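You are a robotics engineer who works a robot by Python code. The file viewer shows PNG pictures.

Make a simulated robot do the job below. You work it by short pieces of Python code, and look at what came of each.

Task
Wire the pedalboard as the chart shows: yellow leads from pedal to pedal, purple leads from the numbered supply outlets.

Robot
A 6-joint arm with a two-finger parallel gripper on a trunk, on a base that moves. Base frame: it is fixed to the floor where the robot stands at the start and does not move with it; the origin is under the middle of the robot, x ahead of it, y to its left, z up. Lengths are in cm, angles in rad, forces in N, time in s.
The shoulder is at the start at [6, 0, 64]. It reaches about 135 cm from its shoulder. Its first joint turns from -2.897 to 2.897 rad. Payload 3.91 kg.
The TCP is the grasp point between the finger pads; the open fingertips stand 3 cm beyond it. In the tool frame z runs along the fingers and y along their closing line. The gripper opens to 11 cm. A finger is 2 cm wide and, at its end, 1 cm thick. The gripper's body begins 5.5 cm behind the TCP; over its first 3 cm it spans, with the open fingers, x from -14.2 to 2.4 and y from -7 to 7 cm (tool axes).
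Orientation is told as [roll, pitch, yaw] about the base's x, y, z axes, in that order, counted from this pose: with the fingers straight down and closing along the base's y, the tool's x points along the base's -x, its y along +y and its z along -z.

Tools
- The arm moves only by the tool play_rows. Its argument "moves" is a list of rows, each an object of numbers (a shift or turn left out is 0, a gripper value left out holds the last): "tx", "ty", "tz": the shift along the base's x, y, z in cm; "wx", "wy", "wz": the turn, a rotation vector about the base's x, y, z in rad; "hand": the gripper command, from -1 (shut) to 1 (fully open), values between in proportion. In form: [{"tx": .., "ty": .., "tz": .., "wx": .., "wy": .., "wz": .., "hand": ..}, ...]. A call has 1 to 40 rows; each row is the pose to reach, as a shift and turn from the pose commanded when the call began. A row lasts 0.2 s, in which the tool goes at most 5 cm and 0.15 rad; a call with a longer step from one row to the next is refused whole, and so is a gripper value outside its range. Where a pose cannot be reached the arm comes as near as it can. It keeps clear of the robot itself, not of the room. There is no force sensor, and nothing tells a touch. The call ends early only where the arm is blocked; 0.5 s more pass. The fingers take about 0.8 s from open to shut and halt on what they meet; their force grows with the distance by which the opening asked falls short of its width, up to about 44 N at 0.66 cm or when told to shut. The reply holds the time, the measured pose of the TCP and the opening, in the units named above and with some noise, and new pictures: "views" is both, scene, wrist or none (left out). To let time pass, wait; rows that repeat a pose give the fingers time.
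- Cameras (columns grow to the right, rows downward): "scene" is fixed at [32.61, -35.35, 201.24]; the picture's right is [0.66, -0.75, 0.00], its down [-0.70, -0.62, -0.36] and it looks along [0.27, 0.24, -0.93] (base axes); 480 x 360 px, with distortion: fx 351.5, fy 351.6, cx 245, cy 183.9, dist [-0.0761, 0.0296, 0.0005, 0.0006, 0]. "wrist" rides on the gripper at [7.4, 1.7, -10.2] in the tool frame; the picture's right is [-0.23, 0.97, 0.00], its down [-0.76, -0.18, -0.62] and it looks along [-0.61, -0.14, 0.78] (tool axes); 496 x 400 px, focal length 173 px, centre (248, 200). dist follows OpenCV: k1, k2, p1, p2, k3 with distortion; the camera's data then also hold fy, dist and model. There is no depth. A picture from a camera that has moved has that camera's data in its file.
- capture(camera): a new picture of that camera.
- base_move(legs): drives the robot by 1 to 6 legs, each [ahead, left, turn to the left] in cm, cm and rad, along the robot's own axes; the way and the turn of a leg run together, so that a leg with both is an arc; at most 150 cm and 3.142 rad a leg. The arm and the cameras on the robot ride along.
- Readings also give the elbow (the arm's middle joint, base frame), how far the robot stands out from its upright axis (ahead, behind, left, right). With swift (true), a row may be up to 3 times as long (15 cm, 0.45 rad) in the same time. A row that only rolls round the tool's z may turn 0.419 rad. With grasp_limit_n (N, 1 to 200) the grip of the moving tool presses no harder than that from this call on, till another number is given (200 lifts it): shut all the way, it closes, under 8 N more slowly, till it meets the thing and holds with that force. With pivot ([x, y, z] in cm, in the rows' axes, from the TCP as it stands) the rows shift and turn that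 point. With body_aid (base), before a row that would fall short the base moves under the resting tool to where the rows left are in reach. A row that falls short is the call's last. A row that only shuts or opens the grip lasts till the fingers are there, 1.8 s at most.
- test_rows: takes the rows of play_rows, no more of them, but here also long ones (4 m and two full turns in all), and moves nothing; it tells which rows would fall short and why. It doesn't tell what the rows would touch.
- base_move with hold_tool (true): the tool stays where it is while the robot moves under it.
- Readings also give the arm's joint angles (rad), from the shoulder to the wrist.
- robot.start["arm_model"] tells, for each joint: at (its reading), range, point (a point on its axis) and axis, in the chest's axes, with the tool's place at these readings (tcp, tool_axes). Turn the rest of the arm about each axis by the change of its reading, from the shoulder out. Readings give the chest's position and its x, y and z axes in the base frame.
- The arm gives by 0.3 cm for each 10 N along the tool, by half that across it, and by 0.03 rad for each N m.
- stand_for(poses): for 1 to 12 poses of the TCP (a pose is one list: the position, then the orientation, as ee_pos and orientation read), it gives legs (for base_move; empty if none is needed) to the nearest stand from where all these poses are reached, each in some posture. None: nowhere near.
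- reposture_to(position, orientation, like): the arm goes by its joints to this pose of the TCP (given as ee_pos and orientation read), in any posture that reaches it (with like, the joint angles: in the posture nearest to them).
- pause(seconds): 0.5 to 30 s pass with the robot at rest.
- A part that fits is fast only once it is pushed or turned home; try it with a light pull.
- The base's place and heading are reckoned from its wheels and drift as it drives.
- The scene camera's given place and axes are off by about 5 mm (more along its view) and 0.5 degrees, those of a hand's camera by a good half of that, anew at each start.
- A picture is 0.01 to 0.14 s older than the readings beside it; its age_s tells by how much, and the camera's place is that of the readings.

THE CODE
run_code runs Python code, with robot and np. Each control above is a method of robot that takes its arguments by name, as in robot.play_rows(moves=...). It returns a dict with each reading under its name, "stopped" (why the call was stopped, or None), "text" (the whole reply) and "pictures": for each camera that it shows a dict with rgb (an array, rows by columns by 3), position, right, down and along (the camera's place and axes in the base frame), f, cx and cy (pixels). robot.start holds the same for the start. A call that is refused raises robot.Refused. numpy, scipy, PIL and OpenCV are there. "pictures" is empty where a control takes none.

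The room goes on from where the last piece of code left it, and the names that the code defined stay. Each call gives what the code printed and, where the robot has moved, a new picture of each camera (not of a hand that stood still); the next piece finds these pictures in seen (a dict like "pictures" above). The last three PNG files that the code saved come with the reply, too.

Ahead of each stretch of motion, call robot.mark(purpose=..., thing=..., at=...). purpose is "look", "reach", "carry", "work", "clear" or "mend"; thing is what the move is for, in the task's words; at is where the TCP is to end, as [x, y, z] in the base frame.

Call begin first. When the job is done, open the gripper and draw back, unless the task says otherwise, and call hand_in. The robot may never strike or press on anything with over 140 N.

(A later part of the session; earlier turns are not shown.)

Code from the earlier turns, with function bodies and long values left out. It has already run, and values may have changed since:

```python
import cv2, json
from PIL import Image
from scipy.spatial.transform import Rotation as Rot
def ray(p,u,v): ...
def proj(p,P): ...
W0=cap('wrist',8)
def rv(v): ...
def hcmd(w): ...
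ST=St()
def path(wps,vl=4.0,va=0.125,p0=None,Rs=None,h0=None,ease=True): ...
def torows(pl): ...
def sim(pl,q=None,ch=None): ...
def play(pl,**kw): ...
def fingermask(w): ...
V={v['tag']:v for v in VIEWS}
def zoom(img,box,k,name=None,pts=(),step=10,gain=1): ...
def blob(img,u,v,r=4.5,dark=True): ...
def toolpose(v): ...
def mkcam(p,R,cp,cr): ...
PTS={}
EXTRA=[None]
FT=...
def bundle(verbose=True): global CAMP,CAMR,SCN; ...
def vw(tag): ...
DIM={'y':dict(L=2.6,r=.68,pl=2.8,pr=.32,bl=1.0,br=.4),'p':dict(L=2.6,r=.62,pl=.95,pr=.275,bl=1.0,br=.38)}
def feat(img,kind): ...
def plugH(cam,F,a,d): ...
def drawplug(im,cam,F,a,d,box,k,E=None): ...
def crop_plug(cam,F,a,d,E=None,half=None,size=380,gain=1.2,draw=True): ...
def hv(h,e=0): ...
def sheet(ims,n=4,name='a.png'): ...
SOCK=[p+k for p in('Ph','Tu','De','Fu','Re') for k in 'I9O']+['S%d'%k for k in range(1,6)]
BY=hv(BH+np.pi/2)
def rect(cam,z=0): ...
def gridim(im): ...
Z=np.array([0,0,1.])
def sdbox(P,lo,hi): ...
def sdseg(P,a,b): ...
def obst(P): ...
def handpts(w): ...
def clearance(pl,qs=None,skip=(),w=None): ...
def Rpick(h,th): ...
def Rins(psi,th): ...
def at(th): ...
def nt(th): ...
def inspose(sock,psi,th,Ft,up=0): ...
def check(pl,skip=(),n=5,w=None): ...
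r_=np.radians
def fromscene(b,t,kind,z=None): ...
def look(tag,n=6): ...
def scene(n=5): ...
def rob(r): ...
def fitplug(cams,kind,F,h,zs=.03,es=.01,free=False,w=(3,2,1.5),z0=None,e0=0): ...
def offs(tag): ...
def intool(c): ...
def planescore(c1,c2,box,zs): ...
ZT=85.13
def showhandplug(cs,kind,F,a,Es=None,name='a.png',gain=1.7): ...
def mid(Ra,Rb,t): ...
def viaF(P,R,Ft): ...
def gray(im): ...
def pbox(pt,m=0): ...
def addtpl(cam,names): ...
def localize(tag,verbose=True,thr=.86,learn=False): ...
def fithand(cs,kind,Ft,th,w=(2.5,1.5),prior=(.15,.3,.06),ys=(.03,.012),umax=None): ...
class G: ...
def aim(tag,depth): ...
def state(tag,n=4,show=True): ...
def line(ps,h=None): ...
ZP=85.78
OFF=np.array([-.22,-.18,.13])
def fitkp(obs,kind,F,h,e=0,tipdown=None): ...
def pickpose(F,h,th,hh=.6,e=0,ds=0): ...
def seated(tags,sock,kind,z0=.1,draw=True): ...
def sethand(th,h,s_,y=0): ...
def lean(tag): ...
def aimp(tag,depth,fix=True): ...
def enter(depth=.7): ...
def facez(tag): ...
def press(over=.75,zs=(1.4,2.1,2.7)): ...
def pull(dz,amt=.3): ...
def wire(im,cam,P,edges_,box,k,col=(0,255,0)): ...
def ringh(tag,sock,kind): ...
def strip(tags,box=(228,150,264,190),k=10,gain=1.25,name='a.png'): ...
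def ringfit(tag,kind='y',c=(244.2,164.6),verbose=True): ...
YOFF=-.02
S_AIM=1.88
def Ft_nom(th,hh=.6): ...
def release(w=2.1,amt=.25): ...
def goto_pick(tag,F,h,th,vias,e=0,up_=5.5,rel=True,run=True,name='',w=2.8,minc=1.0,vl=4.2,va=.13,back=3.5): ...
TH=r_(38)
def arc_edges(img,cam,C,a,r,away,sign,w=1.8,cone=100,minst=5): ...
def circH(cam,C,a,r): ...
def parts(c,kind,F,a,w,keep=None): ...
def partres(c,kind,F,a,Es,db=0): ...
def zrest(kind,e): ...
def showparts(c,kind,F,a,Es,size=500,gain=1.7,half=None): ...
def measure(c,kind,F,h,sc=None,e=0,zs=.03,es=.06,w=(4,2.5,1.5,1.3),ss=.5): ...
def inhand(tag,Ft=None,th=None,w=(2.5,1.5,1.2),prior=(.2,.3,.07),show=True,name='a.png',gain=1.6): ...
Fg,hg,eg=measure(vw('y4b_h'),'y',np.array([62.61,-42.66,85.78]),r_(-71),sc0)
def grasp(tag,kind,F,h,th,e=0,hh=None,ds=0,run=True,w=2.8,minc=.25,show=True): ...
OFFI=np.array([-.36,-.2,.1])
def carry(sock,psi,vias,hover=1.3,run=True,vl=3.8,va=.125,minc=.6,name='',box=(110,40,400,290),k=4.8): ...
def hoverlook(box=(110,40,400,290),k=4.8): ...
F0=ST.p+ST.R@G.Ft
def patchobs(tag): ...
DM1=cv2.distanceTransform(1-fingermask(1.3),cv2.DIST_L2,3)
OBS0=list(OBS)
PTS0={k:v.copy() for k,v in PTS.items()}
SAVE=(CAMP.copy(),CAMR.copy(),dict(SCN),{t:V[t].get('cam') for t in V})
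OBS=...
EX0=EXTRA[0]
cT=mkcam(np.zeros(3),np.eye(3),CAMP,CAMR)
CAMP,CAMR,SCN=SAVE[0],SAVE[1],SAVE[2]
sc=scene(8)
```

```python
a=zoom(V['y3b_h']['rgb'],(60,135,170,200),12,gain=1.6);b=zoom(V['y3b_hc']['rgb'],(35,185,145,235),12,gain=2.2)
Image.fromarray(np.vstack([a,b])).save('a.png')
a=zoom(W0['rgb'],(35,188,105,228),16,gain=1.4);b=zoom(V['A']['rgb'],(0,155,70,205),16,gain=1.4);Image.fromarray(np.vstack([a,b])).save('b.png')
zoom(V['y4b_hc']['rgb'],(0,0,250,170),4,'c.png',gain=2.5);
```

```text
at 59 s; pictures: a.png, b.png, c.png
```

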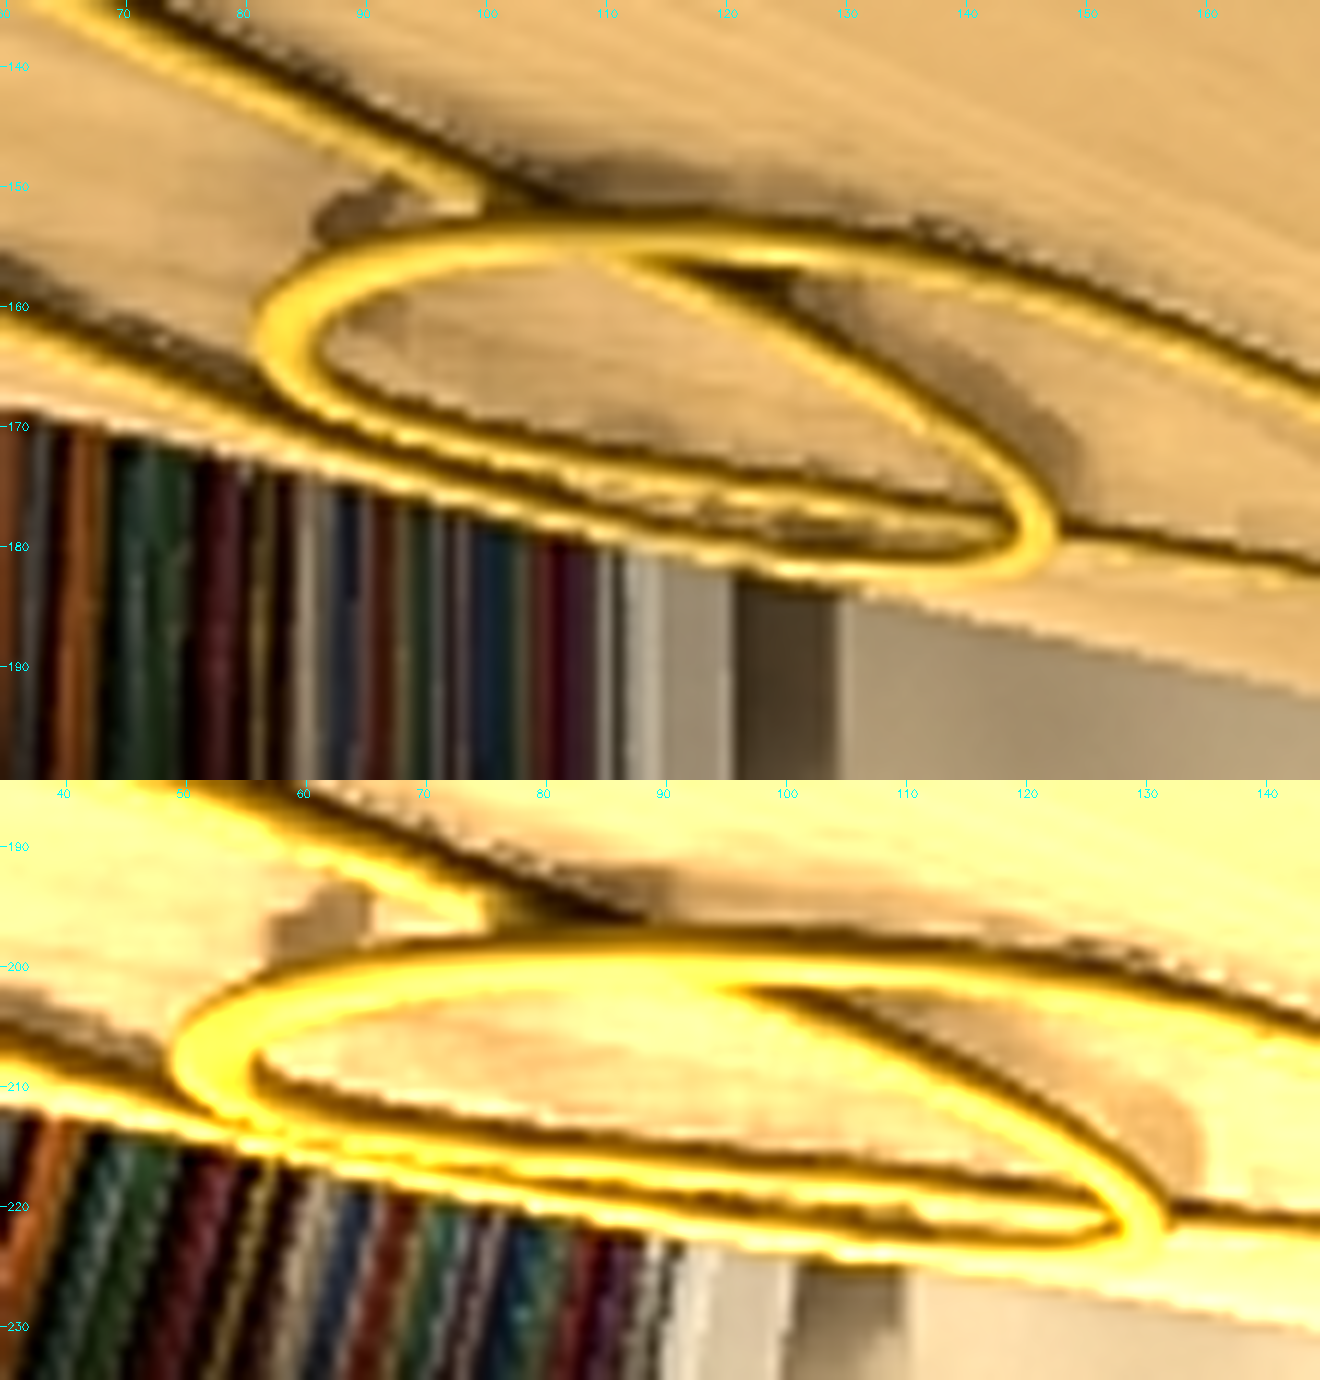

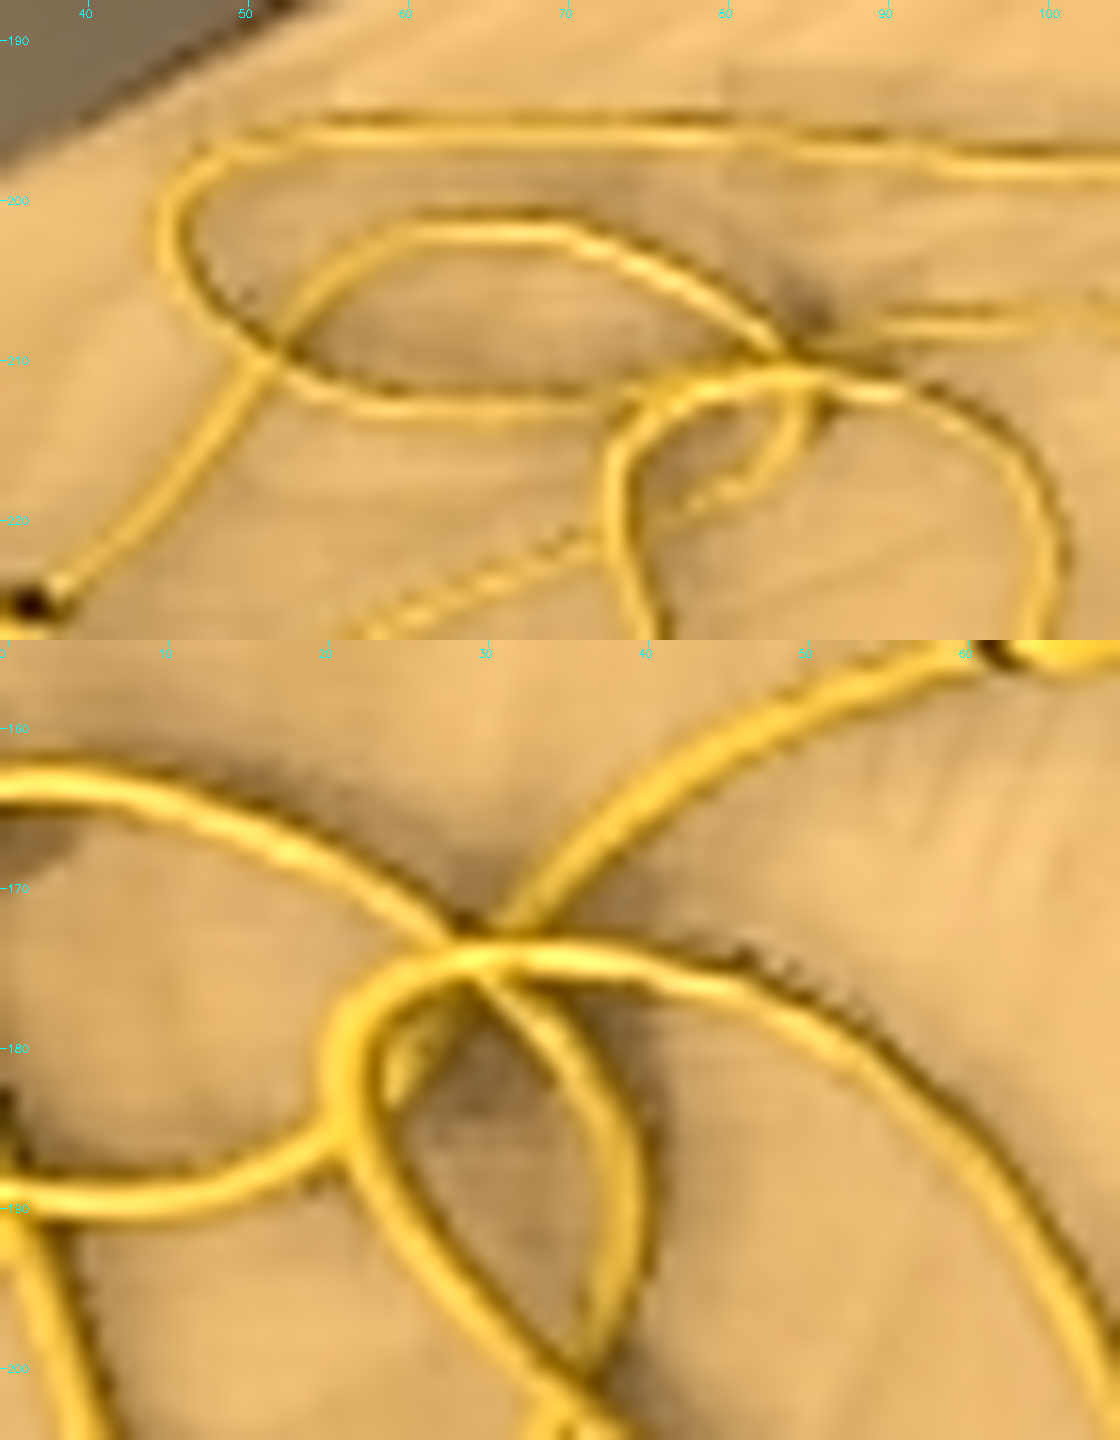

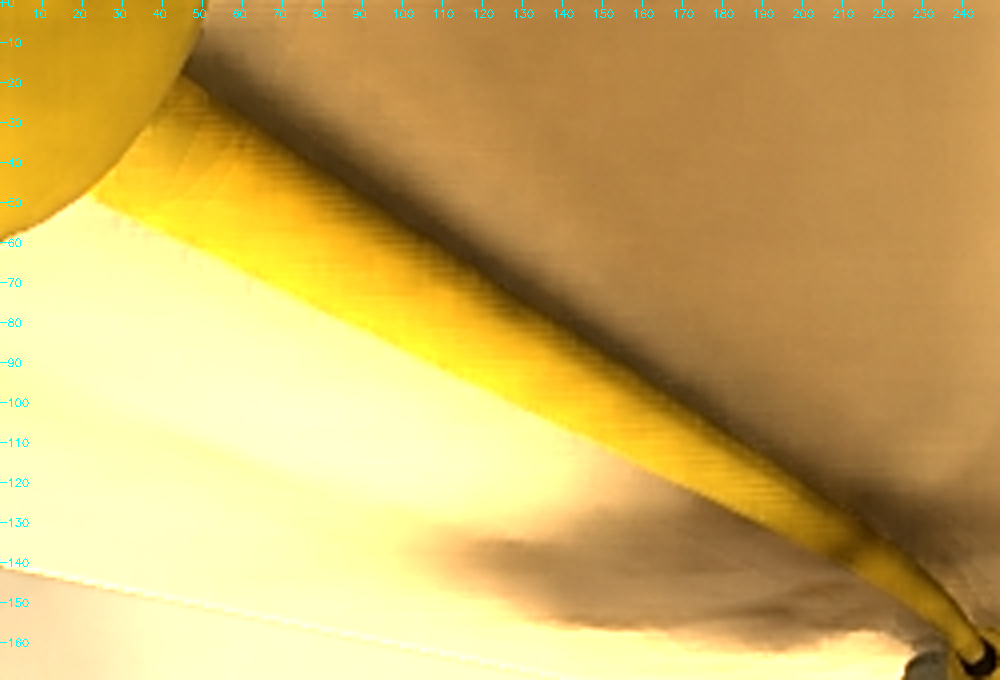

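```python
sc0=sc
F,h=fromscene((315.6,243.7),(334.6,250.3),'y',ZP+.05)
robot.mark(purpose='mend',thing='yellow lead that slipped',at=pickpose(F,h,TH)[0].tolist())
_mark=robot.mark
def goto_pick(tag,F,h,th,vias,e=0,up_=5.5,rel=True,run=True,name='',w=2.8,minc=1.0,vl=4.2,va=.13,back=3.5,purpose='reach'):
    pg,Rg=pickpose(F,h,th,.6,e);hov=(pg+Z*up_-hv(h)*.5-OFF,Rg,hcmd(w))
    vv=[(np.array(P,float),mid(ST.R,Rg,t) if np.isscalar(t) else t,hcmd(w)) for P,t in vias]
    if rel:
        pl0,p,zt=release();pl=pl0+path([(p-zt*back,ST.R,hcmd(2.1))]+vv+[hov],p0=p,h0=hcmd(2.1),vl=vl,va=va);k=4
    else: pl=path(vv+[hov],vl=vl,va=va);k=0
    qs,es=sim(pl);cl=clearance(pl[k:],qs[k:]);qg,eg=sim([(pg,Rg,0)],qs[-1])
    print(len(pl),'rows; ik',es.max().round(2),eg.round(2),'q',qs[-1],qg[0],'max',np.abs(qs[:,4:]).max(0),'dq',np.abs(np.diff(qs,axis=0)).max().round(2),'\n',cl[:4],'\n at grasp',clearance([(pg,Rg,hcmd(w))],qg)[:5])
    t=robot.test_rows(moves=torows((pl+[(pg,Rg,hcmd(w))])[:40]))['text']
    if 'every row' not in t or cl[0][0]<minc or es.max()>.5 or len(pl)>40: print('NOT RUN',t);return None
    if not run: return None
    robot.mark(purpose=purpose,thing=name,at=pg.tolist());play(pl);c=look(tag);return c
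c=goto_pick('y4a_h',F,h,TH,[([74,2,103],.12),([67,-20,101],.6)],e=r_(2),rel=False,name='yellow lead that slipped, by its upper plug',purpose='mend')
if c: Fg,hg,eg=measure(c,'y',F,h,sc0,e=r_(2))
```

```text
len 6.59 of 6.4 F [ 66.38 -40.99  85.83] heading -68.7
19 rows; ik 0.02 [0.] q [ 0.38  0.01  0.    1.98 -1.08  0.73  1.51] [ 0.39  0.05  0.    2.04 -1.19  0.68  1.65] max [1.08 1.12 2.85] dq 0.12 
 [(4.18, 'tip', 'plugDeO', 0), (5.4, 'tip', 'table', 18), (5.73, 'tip', 'pedals', 0), (6.12, 'finger', 'plugDeO', 0)] 
 at grasp [(0.03, 'tip', 'table', 0), (1.02, 'camera', 'table', 0), (1.45, 'finger', 'table', 0), (4.07, 'palm', 'table', 0), (6.64, 'wrist', 'table', 0)]
t 63.3 pos [64.92, -36.89, 93.06] err [-0.16  0.01 -0.05] rot err(deg) [0.05 0.09 0.1 ] grip 2.79 q [ 0.39  0.01  0.    1.98 -1.08  0.73  1.51] stopped None
fit F [ 66.49 -40.75  85.79] heading -70.3 elev 0.5 along shift -0.18 [96, 22, 19]
at 63 s; pictures: scene, wrist, a.png
```

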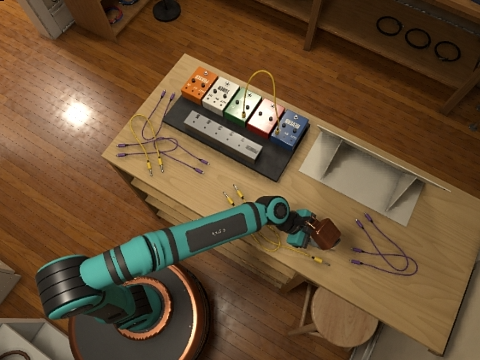

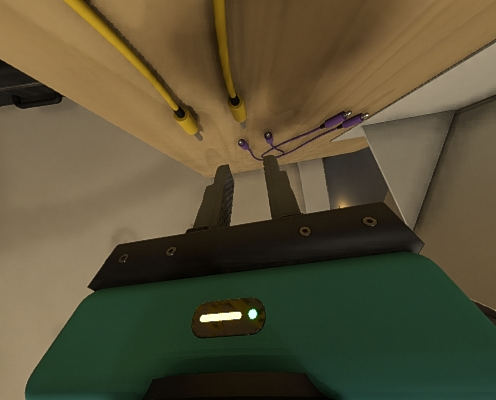

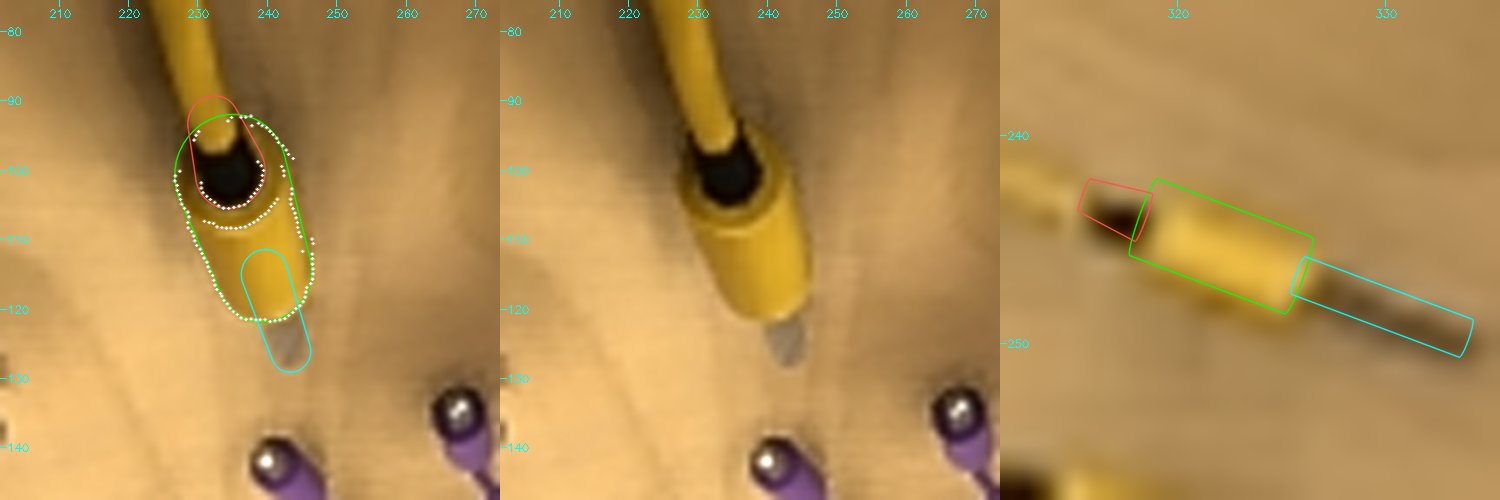

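```python
OFF=np.array([-.18,-.07,.16]);S_AIM=1.82
def blend(tag,k=.35):
    v=V[tag];p,R=toolpose(v);pc,Rc=v['cmd'];w=Rot.from_matrix(R@Rc.T).as_rotvec()
    v['tp']=(k*p+(1-k)*(pc+OFF),rv(w*.5)@Rc);v['cam']=mkcam(*v['tp'],CAMP,CAMR);return vw(tag)
def grasp(tag,kind,F,h,th,e=0,hh=None,ds=0,run=True,w=2.8,minc=.25,dig=.17):
    o,_=offs(tag)
    if hh is None:
        zg=F[2]-(S_AIM+ds)*np.sin(e);hh=min(.85,(zg-ZT+dig)/np.cos(e))
    pg,Rg=pickpose(F,h,th,hh,e,ds)
    pl=path([(pg-o+Z*1.2,Rg,hcmd(w)),(pg-o,Rg,hcmd(w))],vl=2.2) if ST.p[2]-pg[2]>2.2 else path([(pg-o,Rg,hcmd(w))],vl=1.5)
    pl.append((pl[-1][0],Rg,-1.0))
    cl=clearance([(p+o,R,hh_) for p,R,hh_ in pl],sim(pl)[0]);print('h',round(hh,2),'offset',o,cl[:5])
    t=robot.test_rows(moves=torows(pl))['text']
    if 'every row' not in t or min(c[0] for c in cl if c[1:3] not in(('tip','table'),('tip','board')))<minc: print('NOT RUN',t);return None
    if not run: return None
    play(pl);G.kind=kind;G.th=th;G.Ft=Ft_nom(th,min(hh,.68))+ds*at(th);G.ctag=tag+'c';c=look(G.ctag);print('actual-cmd',offs(G.ctag)[0])
    F_,t_,_=inhand(G.ctag,prior=(.15,.3,.03));G.fit=(F_,t_)
    return c
c=blend('y4a_h');Fg,hg,eg=measure(c,'y',F,h,sc0,e=r_(1),ss=.15)
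c=grasp('y4a_h','y',Fg,hg,r_(39),eg)
```

```text
fit F [ 66.51 -41.02  85.83] heading -70.3 elev 1.0 along shift 0.08 [96, 21, 18]
h 0.84 offset [-0.16 -0.05  0.09] [(-0.17, 'tip', 'table', 3), (1.31, 'finger', 'table', 3), (1.35, 'camera', 'table', 3), (4.14, 'palm', 'table', 3), (6.88, 'wrist', 'table', 4)]
t 64.9 pos [65.46, -37.71, 87.58] err [-0.01 -0.08  0.08] rot err(deg) [-0.49 -0.14  0.16] grip 1.22 q [ 0.39  0.06  0.    2.02 -1.14  0.7   1.62] stopped None
actual-cmd [-0.06 -0.03  0.16]
y4a_hc in hand: theta 38.3 h 0.624 s 1.963 tip [-2.44 -0.02  6.35] [50, 22, 16]
at 65 s; pictures: scene, wrist, a.png
```

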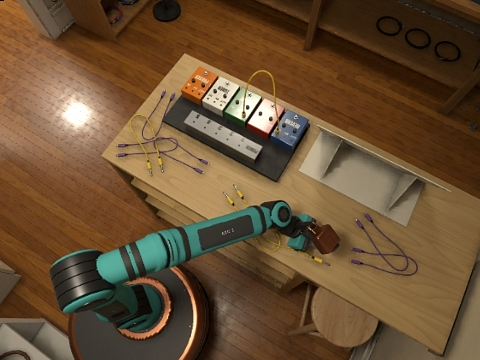

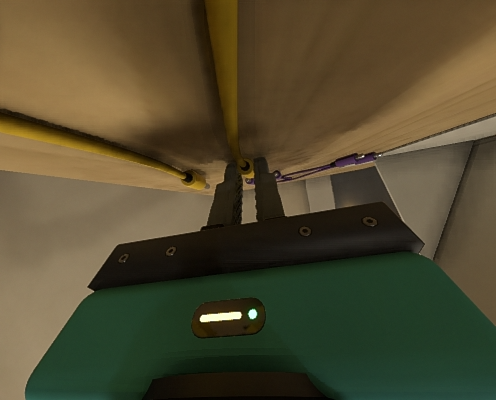

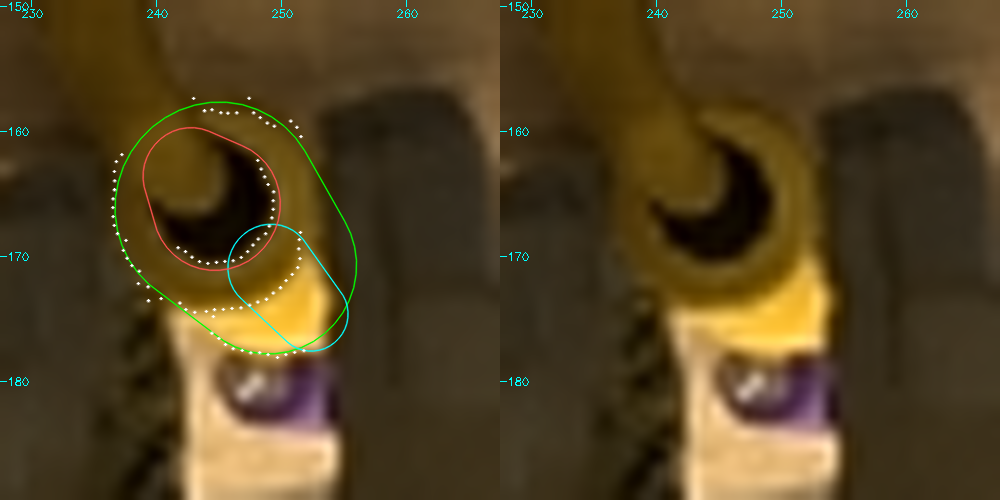

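```python
sethand(38.5,.62,1.96,YOFF);F0=ST.p+ST.R@G.Ft
_,Rh=inspose('FuI',r_(13),G.th,G.Ft)
pl=path([viaF(P,mid(ST.R,Rh,t),G.Ft) for P,t in [(F0+[-.7,.5,4.5],.03),([56,-36,101],.4),([51,-23,106],.8),([54,-9,106],1.)]],vl=3.8,va=.125)
if check(pl[1:],w=1.3):
    robot.mark(purpose='carry',thing='yellow plug into FUZZ IN',at=inspose('FuI',r_(13),G.th,G.Ft)[0].tolist())
    play(pl);c=look('y4a_w');inhand('y4a_w',prior=(.15,.3,.03),gain=1.3);sc=scene()
    zoom(c['rgb'],(0,0,496,400),2.4,'b.png',step=20);zoom(sc['rgb'],(150,90,390,300),5.5,'c.png')
```

```text
19 rows; ik err 0.01 q end [ 0.35 -0.4   0.    1.96  0.41  1.04  2.45] max|q5|,|q6|,|q7| [0.94 1.24 2.45] max dq 0.2
[(5.16, 'tip', 'table', 0), (6.7, 'finger', 'table', 0), (7.63, 'camera', 'table', 0), (9.57, 'palm', 'table', 0), (12.91, 'wrist', 'table', 0)]
every row is in reach
t 69.6 pos [51.8, -9.52, 109.78] err [-0.23 -0.04  0.09] rot err(deg) [ 0.02  0.3  -0.  ] grip 1.21 q [ 0.35 -0.41  0.    1.96  0.4   1.04  2.45] stopped None
y4a_w in hand: theta 38.1 h 0.627 s 1.861 tip [-2.37 -0.02  6.28] [55, 22, 19]
at 70 s; pictures: scene, wrist, a.png, b.png, c.png
```

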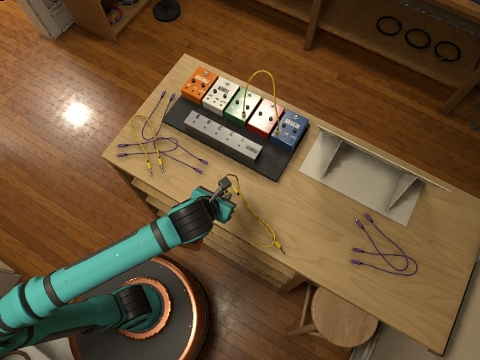

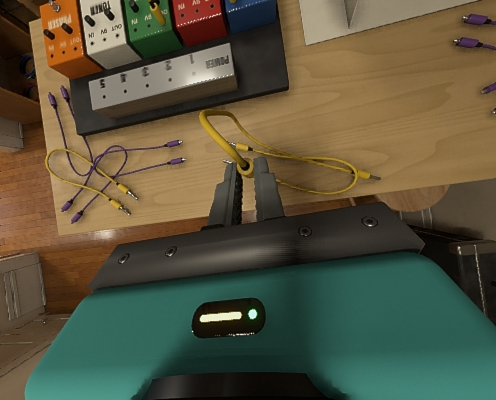

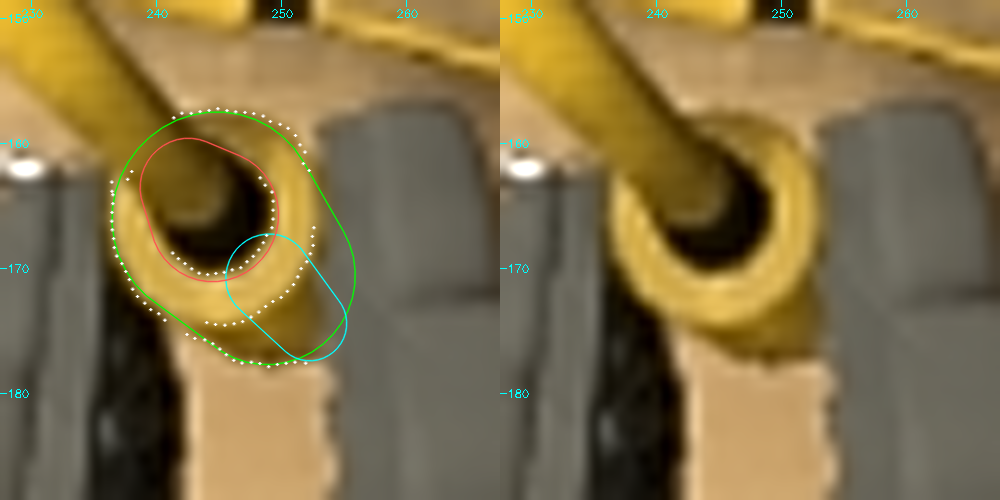

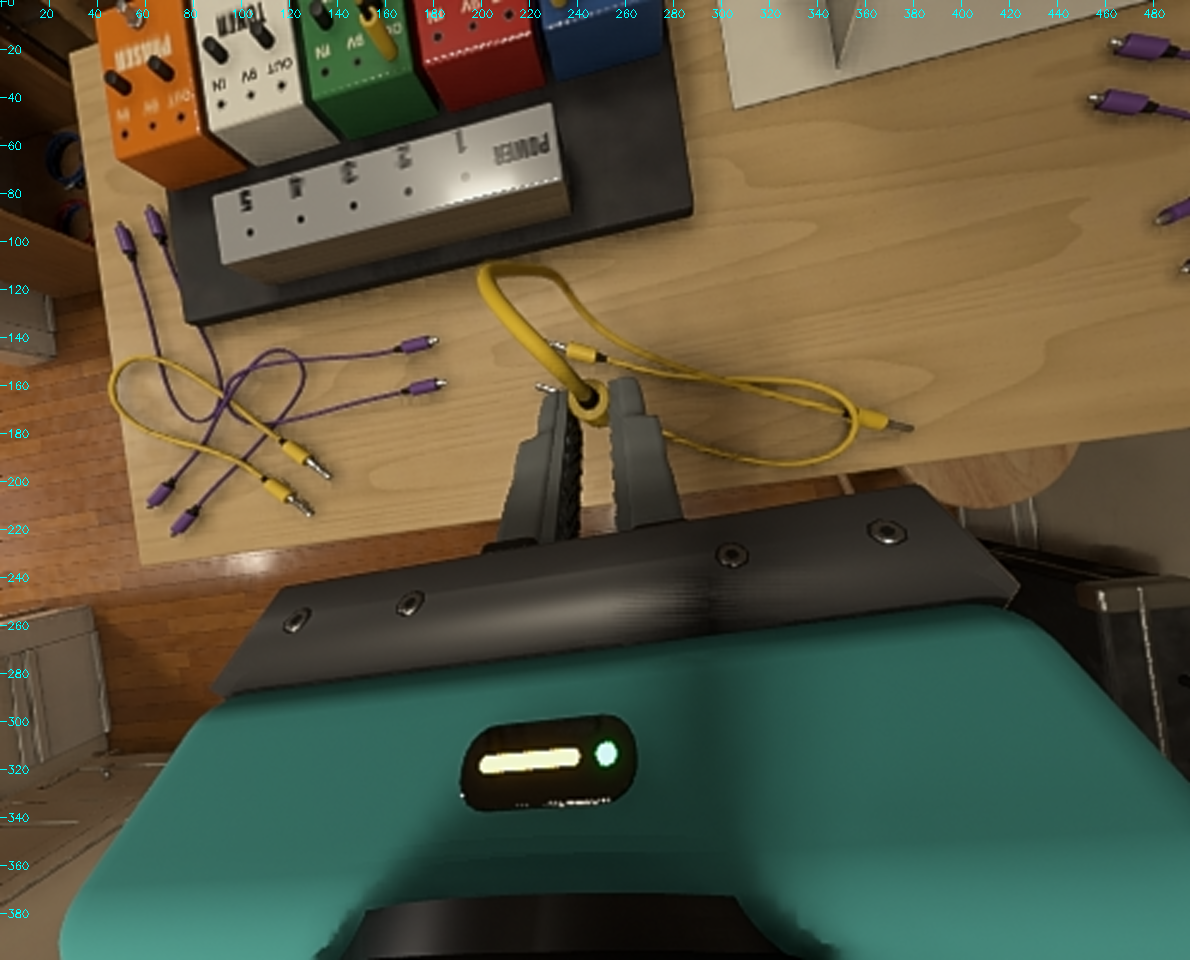

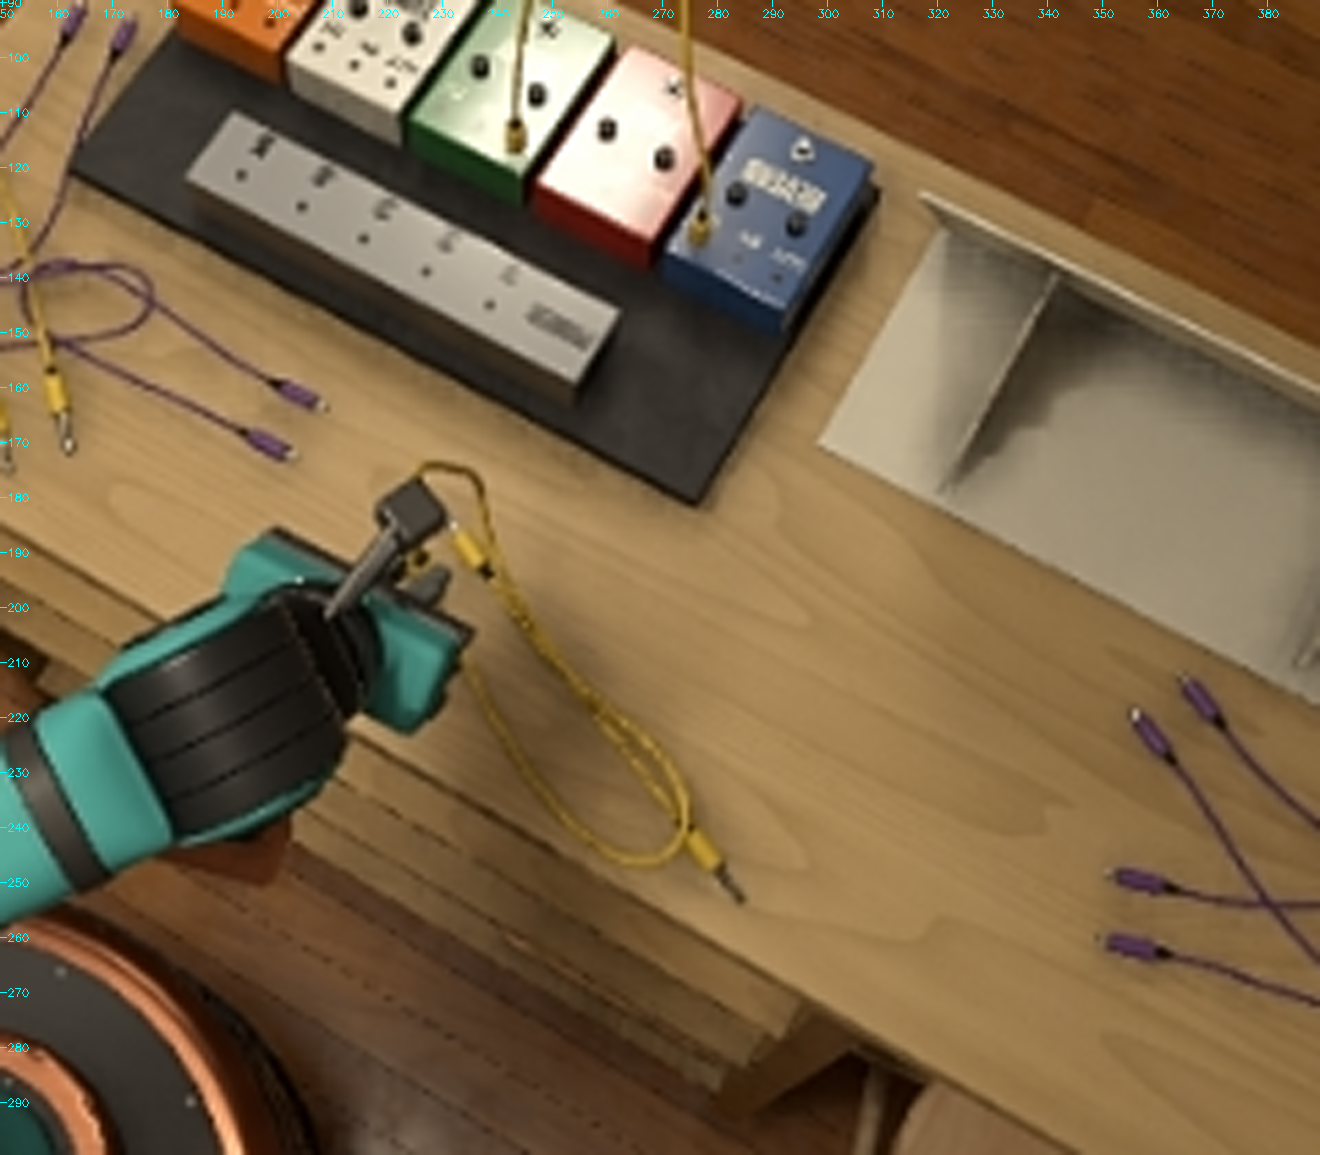

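```python
sethand(38.3,.625,1.9,YOFF)
pl=path([viaF(P,ST.R,G.Ft) for P in [[59,0,107],[67,7,107]]],vl=3.2)
if check(pl,w=1.3):
    play(pl);c=look('y4a_w2');sc=scene()
    zoom(c['rgb'],(0,0,496,400),2.4,'b.png',step=20);zoom(sc['rgb'],(170,90,350,280),6.5,'c.png')
```

```text
8 rows; ik err 0.0 q end [-0.08 -0.21  0.    1.8   0.12  0.89  2.95] max|q5|,|q6|,|q7| [0.38 1.02 2.95] max dq 0.09
[(17.04, 'tip', 'supply', 7), (19.28, 'finger', 'supply', 7), (21.38, 'tip', 'plugDeO', 7), (21.55, 'housing', 'table', 6), (21.57, 'tip', 'board', 7)]
every row is in reach
t 72.1 pos [64.72, 6.53, 110.65] err [-0.3   0.01  0.02] rot err(deg) [0.05 0.19 0.11] grip 1.21 q [-0.08 -0.22  0.    1.8   0.12  0.9   2.95] stopped None
at 73 s; pictures: scene, wrist, b.png, c.png
```

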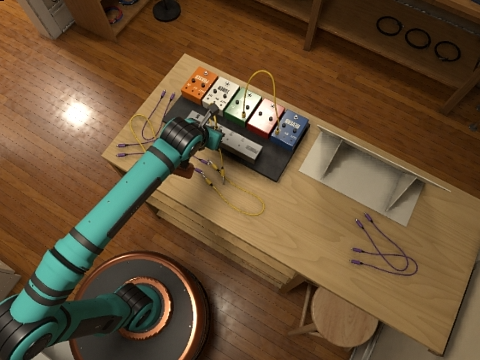

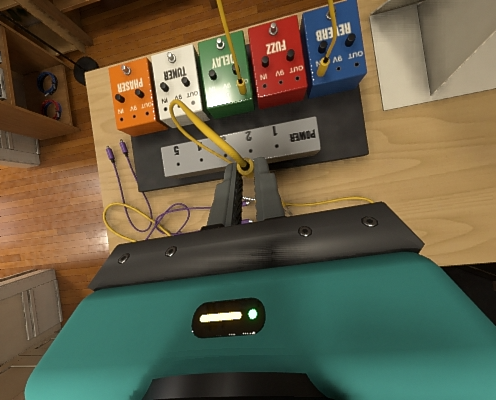

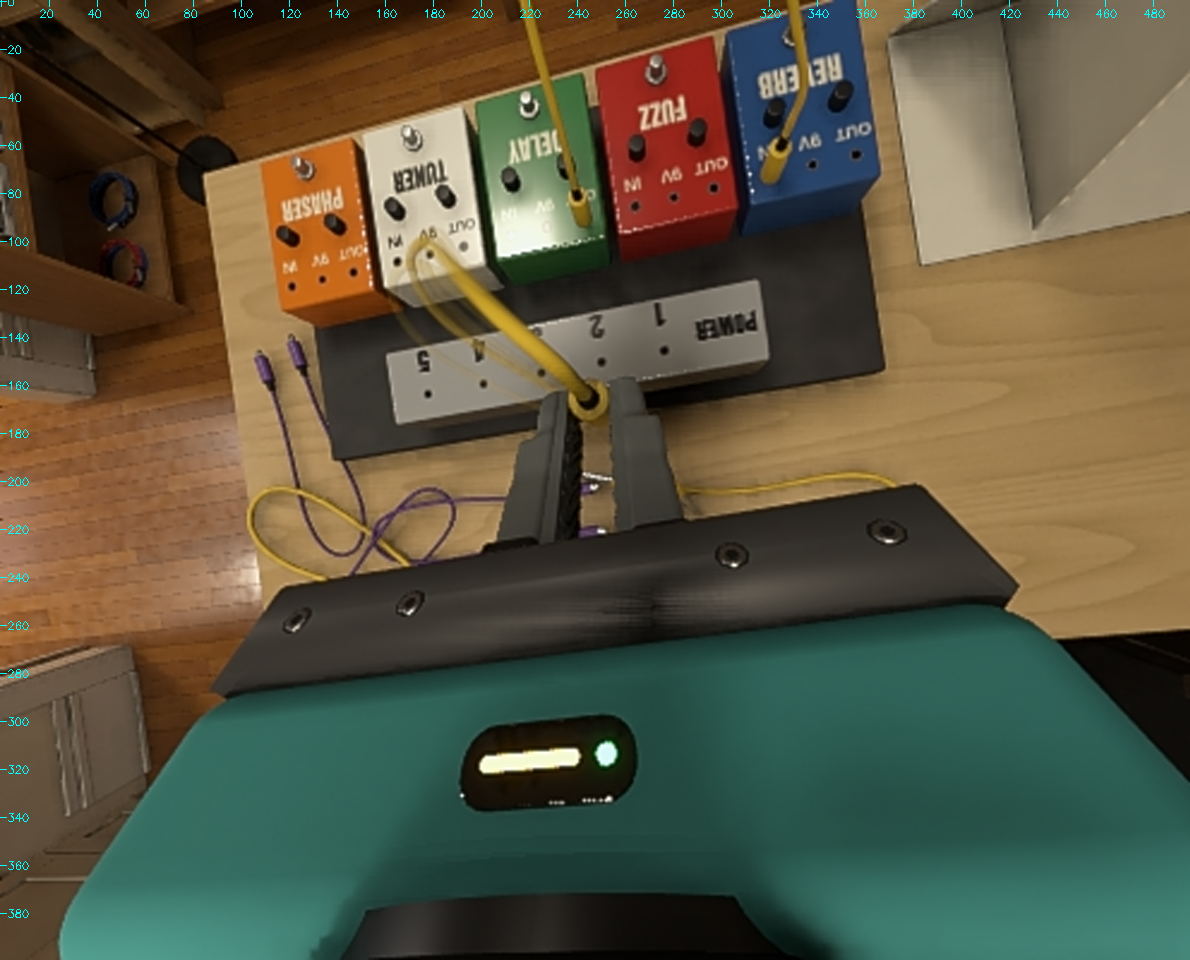

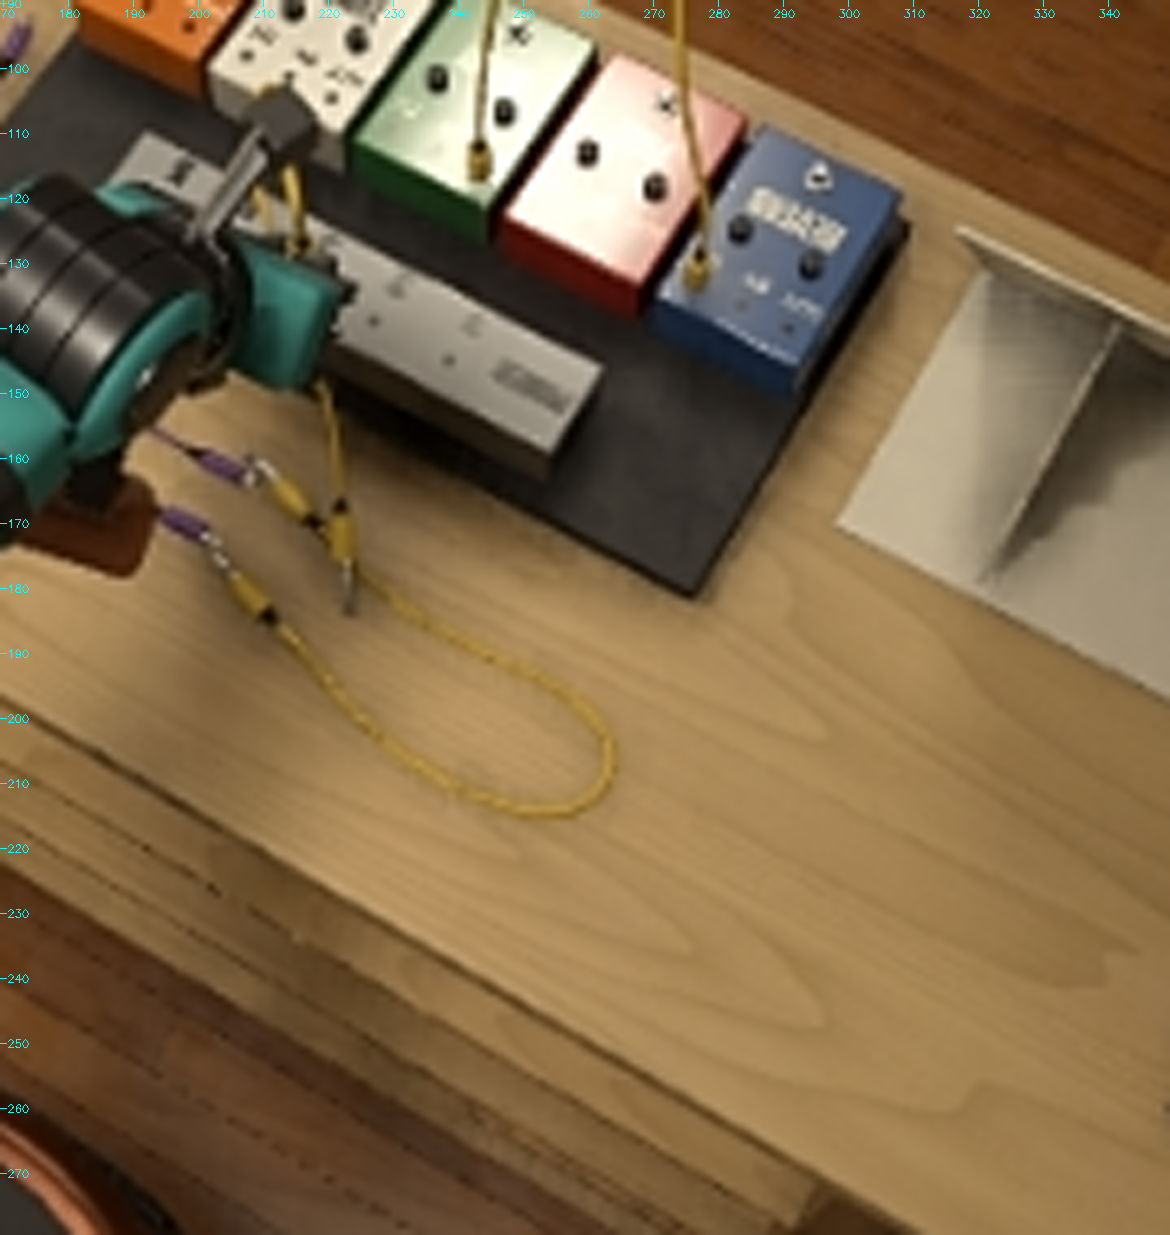

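```python
c=look('y4a_w2');sc=scene(8)
zoom(c['rgb'],(90,60,400,260),4.5,'b.png',step=20);zoom(sc['rgb'],(170,90,290,230),9,'c.png',gain=1.2);inhand('y4a_w2',prior=(.15,.3,.03),gain=1.3);
```

```text
y4a_w2 in hand: theta 37.7 h 0.623 s 1.857 tip [-2.34 -0.02  6.3 ] [51, 22, 19]
at 73 s; pictures: b.png, c.png, a.png
```

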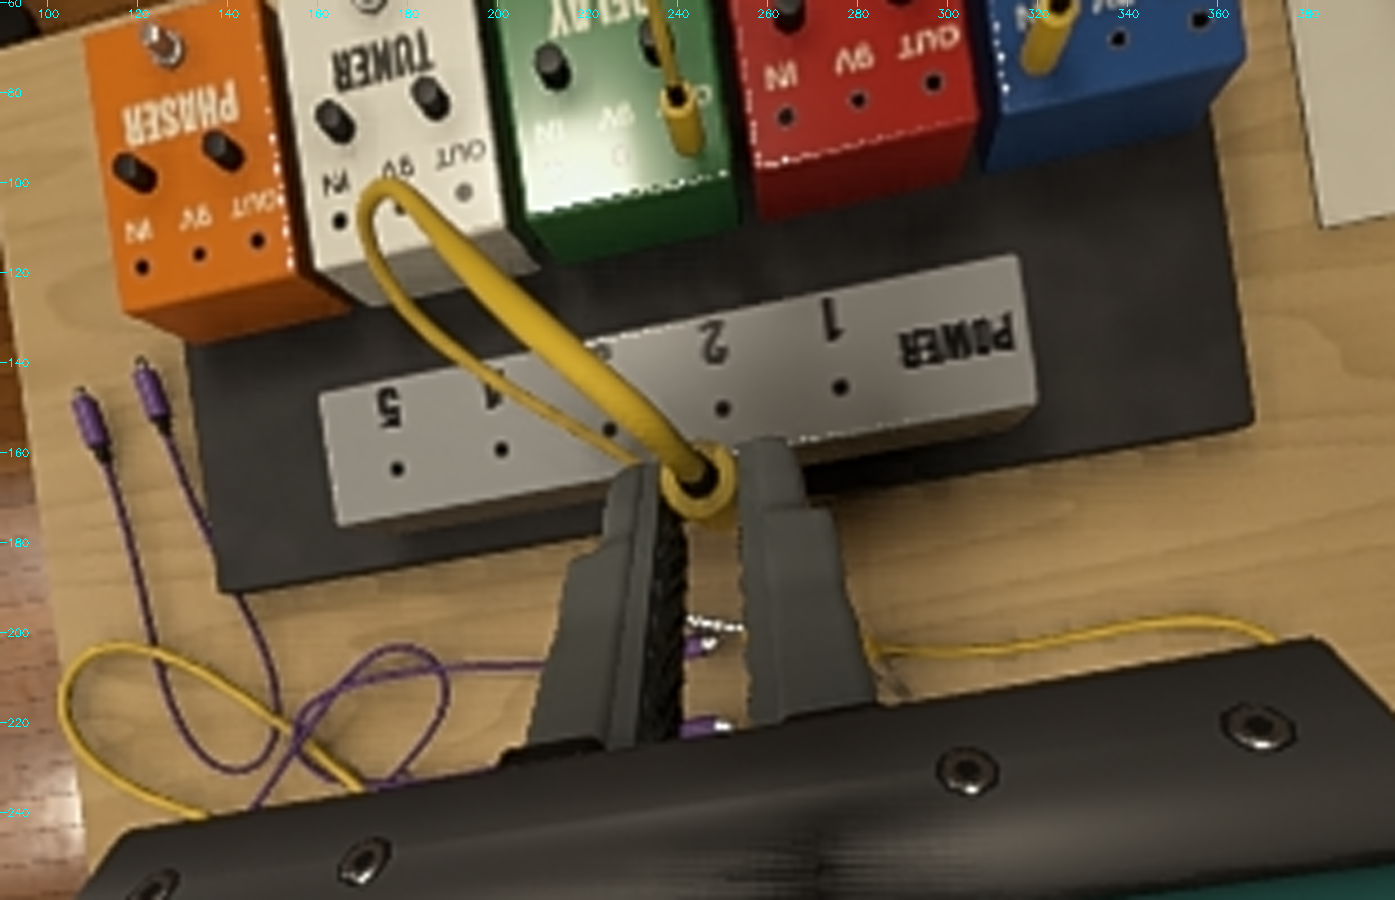

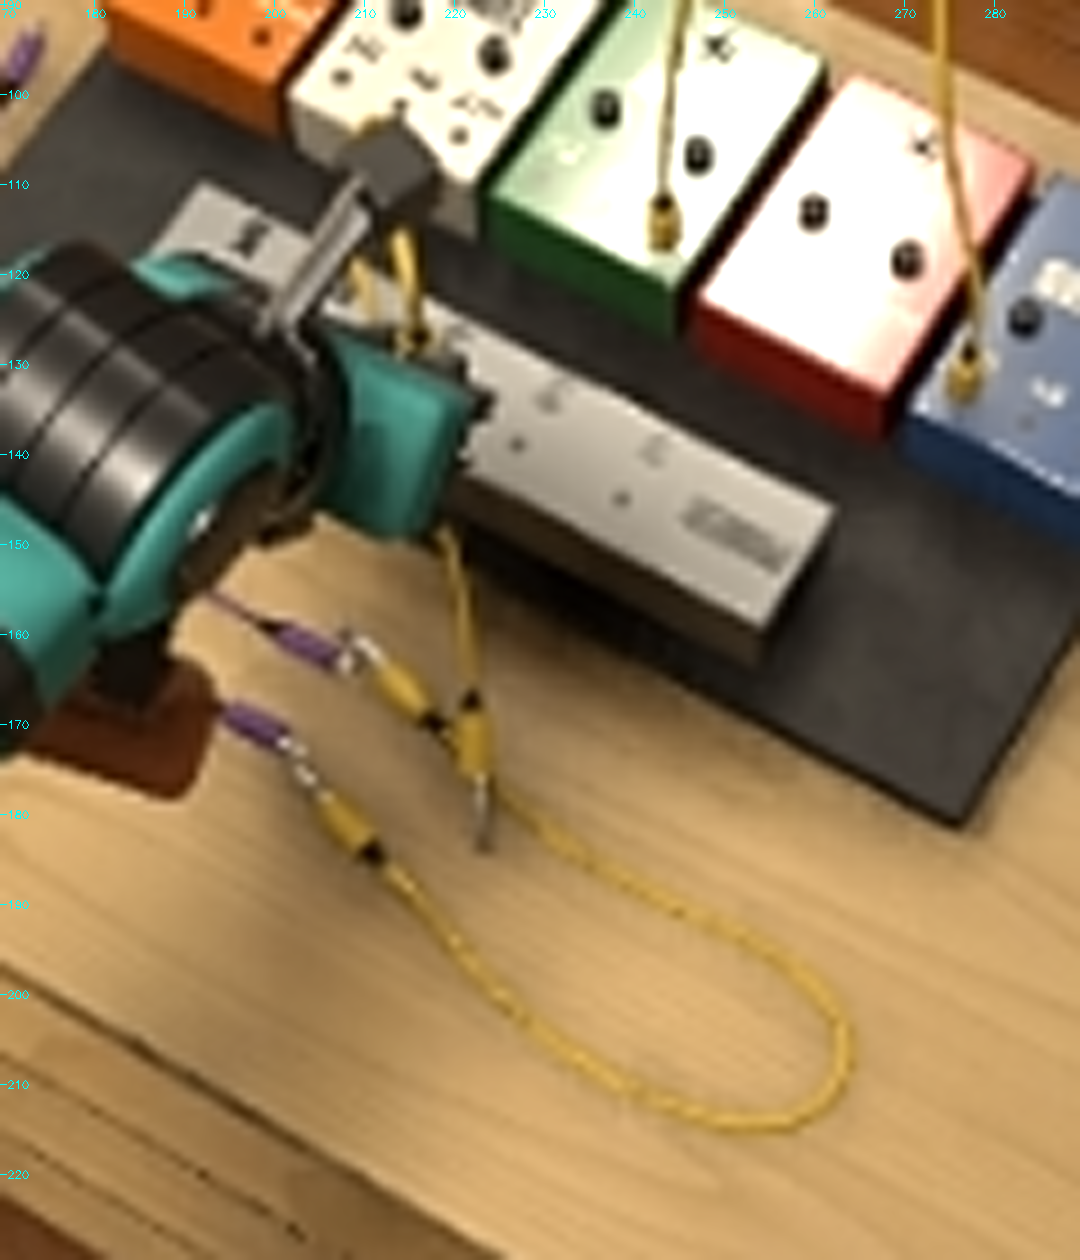

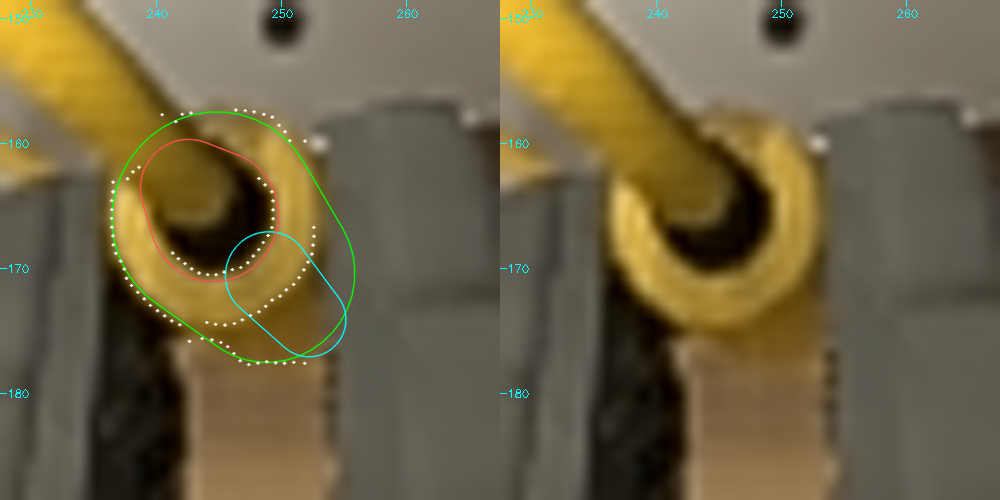

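```python
sethand(38.0,.625,1.88,YOFF);G.ctag='y4a_hc'
carry('FuI',r_(14),[([75,5,100.5],1.)],vl=2.6,name='yellow plug into FUZZ IN',box=(170,60,320,230),k=7.5)
```

```text
10 rows; ik 0.01 [0.] q [-0.06  0.09  0.    1.7   0.18  0.7   2.86] [-0.05  0.1   0.    1.77  0.2   0.63  2.83] max [0.19 0.88 2.93] dq 0.04 
 [(2.33, 'tip', 'plugDeO', 8), (3.97, 'finger', 'plugDeO', 8), (4.63, 'tip', 'pedals', 8), (4.69, 'housing', 'supply', 8)] plug (1.18, 'pedals') 
 seated [(0.63, 'tip', 'pedals', 0), (1.32, 'finger', 'plugDeO', 0), (1.35, 'tip', 'plugDeO', 0), (2.07, 'housing', 'supply', 0), (2.41, 'tip', 'knobs', 0)]
t 75.3 pos [82.47, 6.54, 98.92] err [-0.21 -0.09 -0.01] rot err(deg) [-0.    0.01 -0.04] grip 1.21 q [-0.06  0.08  0.    1.7   0.18  0.7   2.85] stopped None
loc FuI_i 25 pts, median err 0.04 corr [-0.05  0.03  0.  ] [ 0.04 -0.01  0.05] actual-cmd [-0.27 -0.06 -0.  ] [0.03 0.   0.05]
FuI_i in hand: theta 38.2 h 0.618 s 1.881 tip [-2.38 -0.02  6.3 ] [40, 22, 19]
at 76 s; pictures: scene, wrist, a.png, b.png, c.png
```

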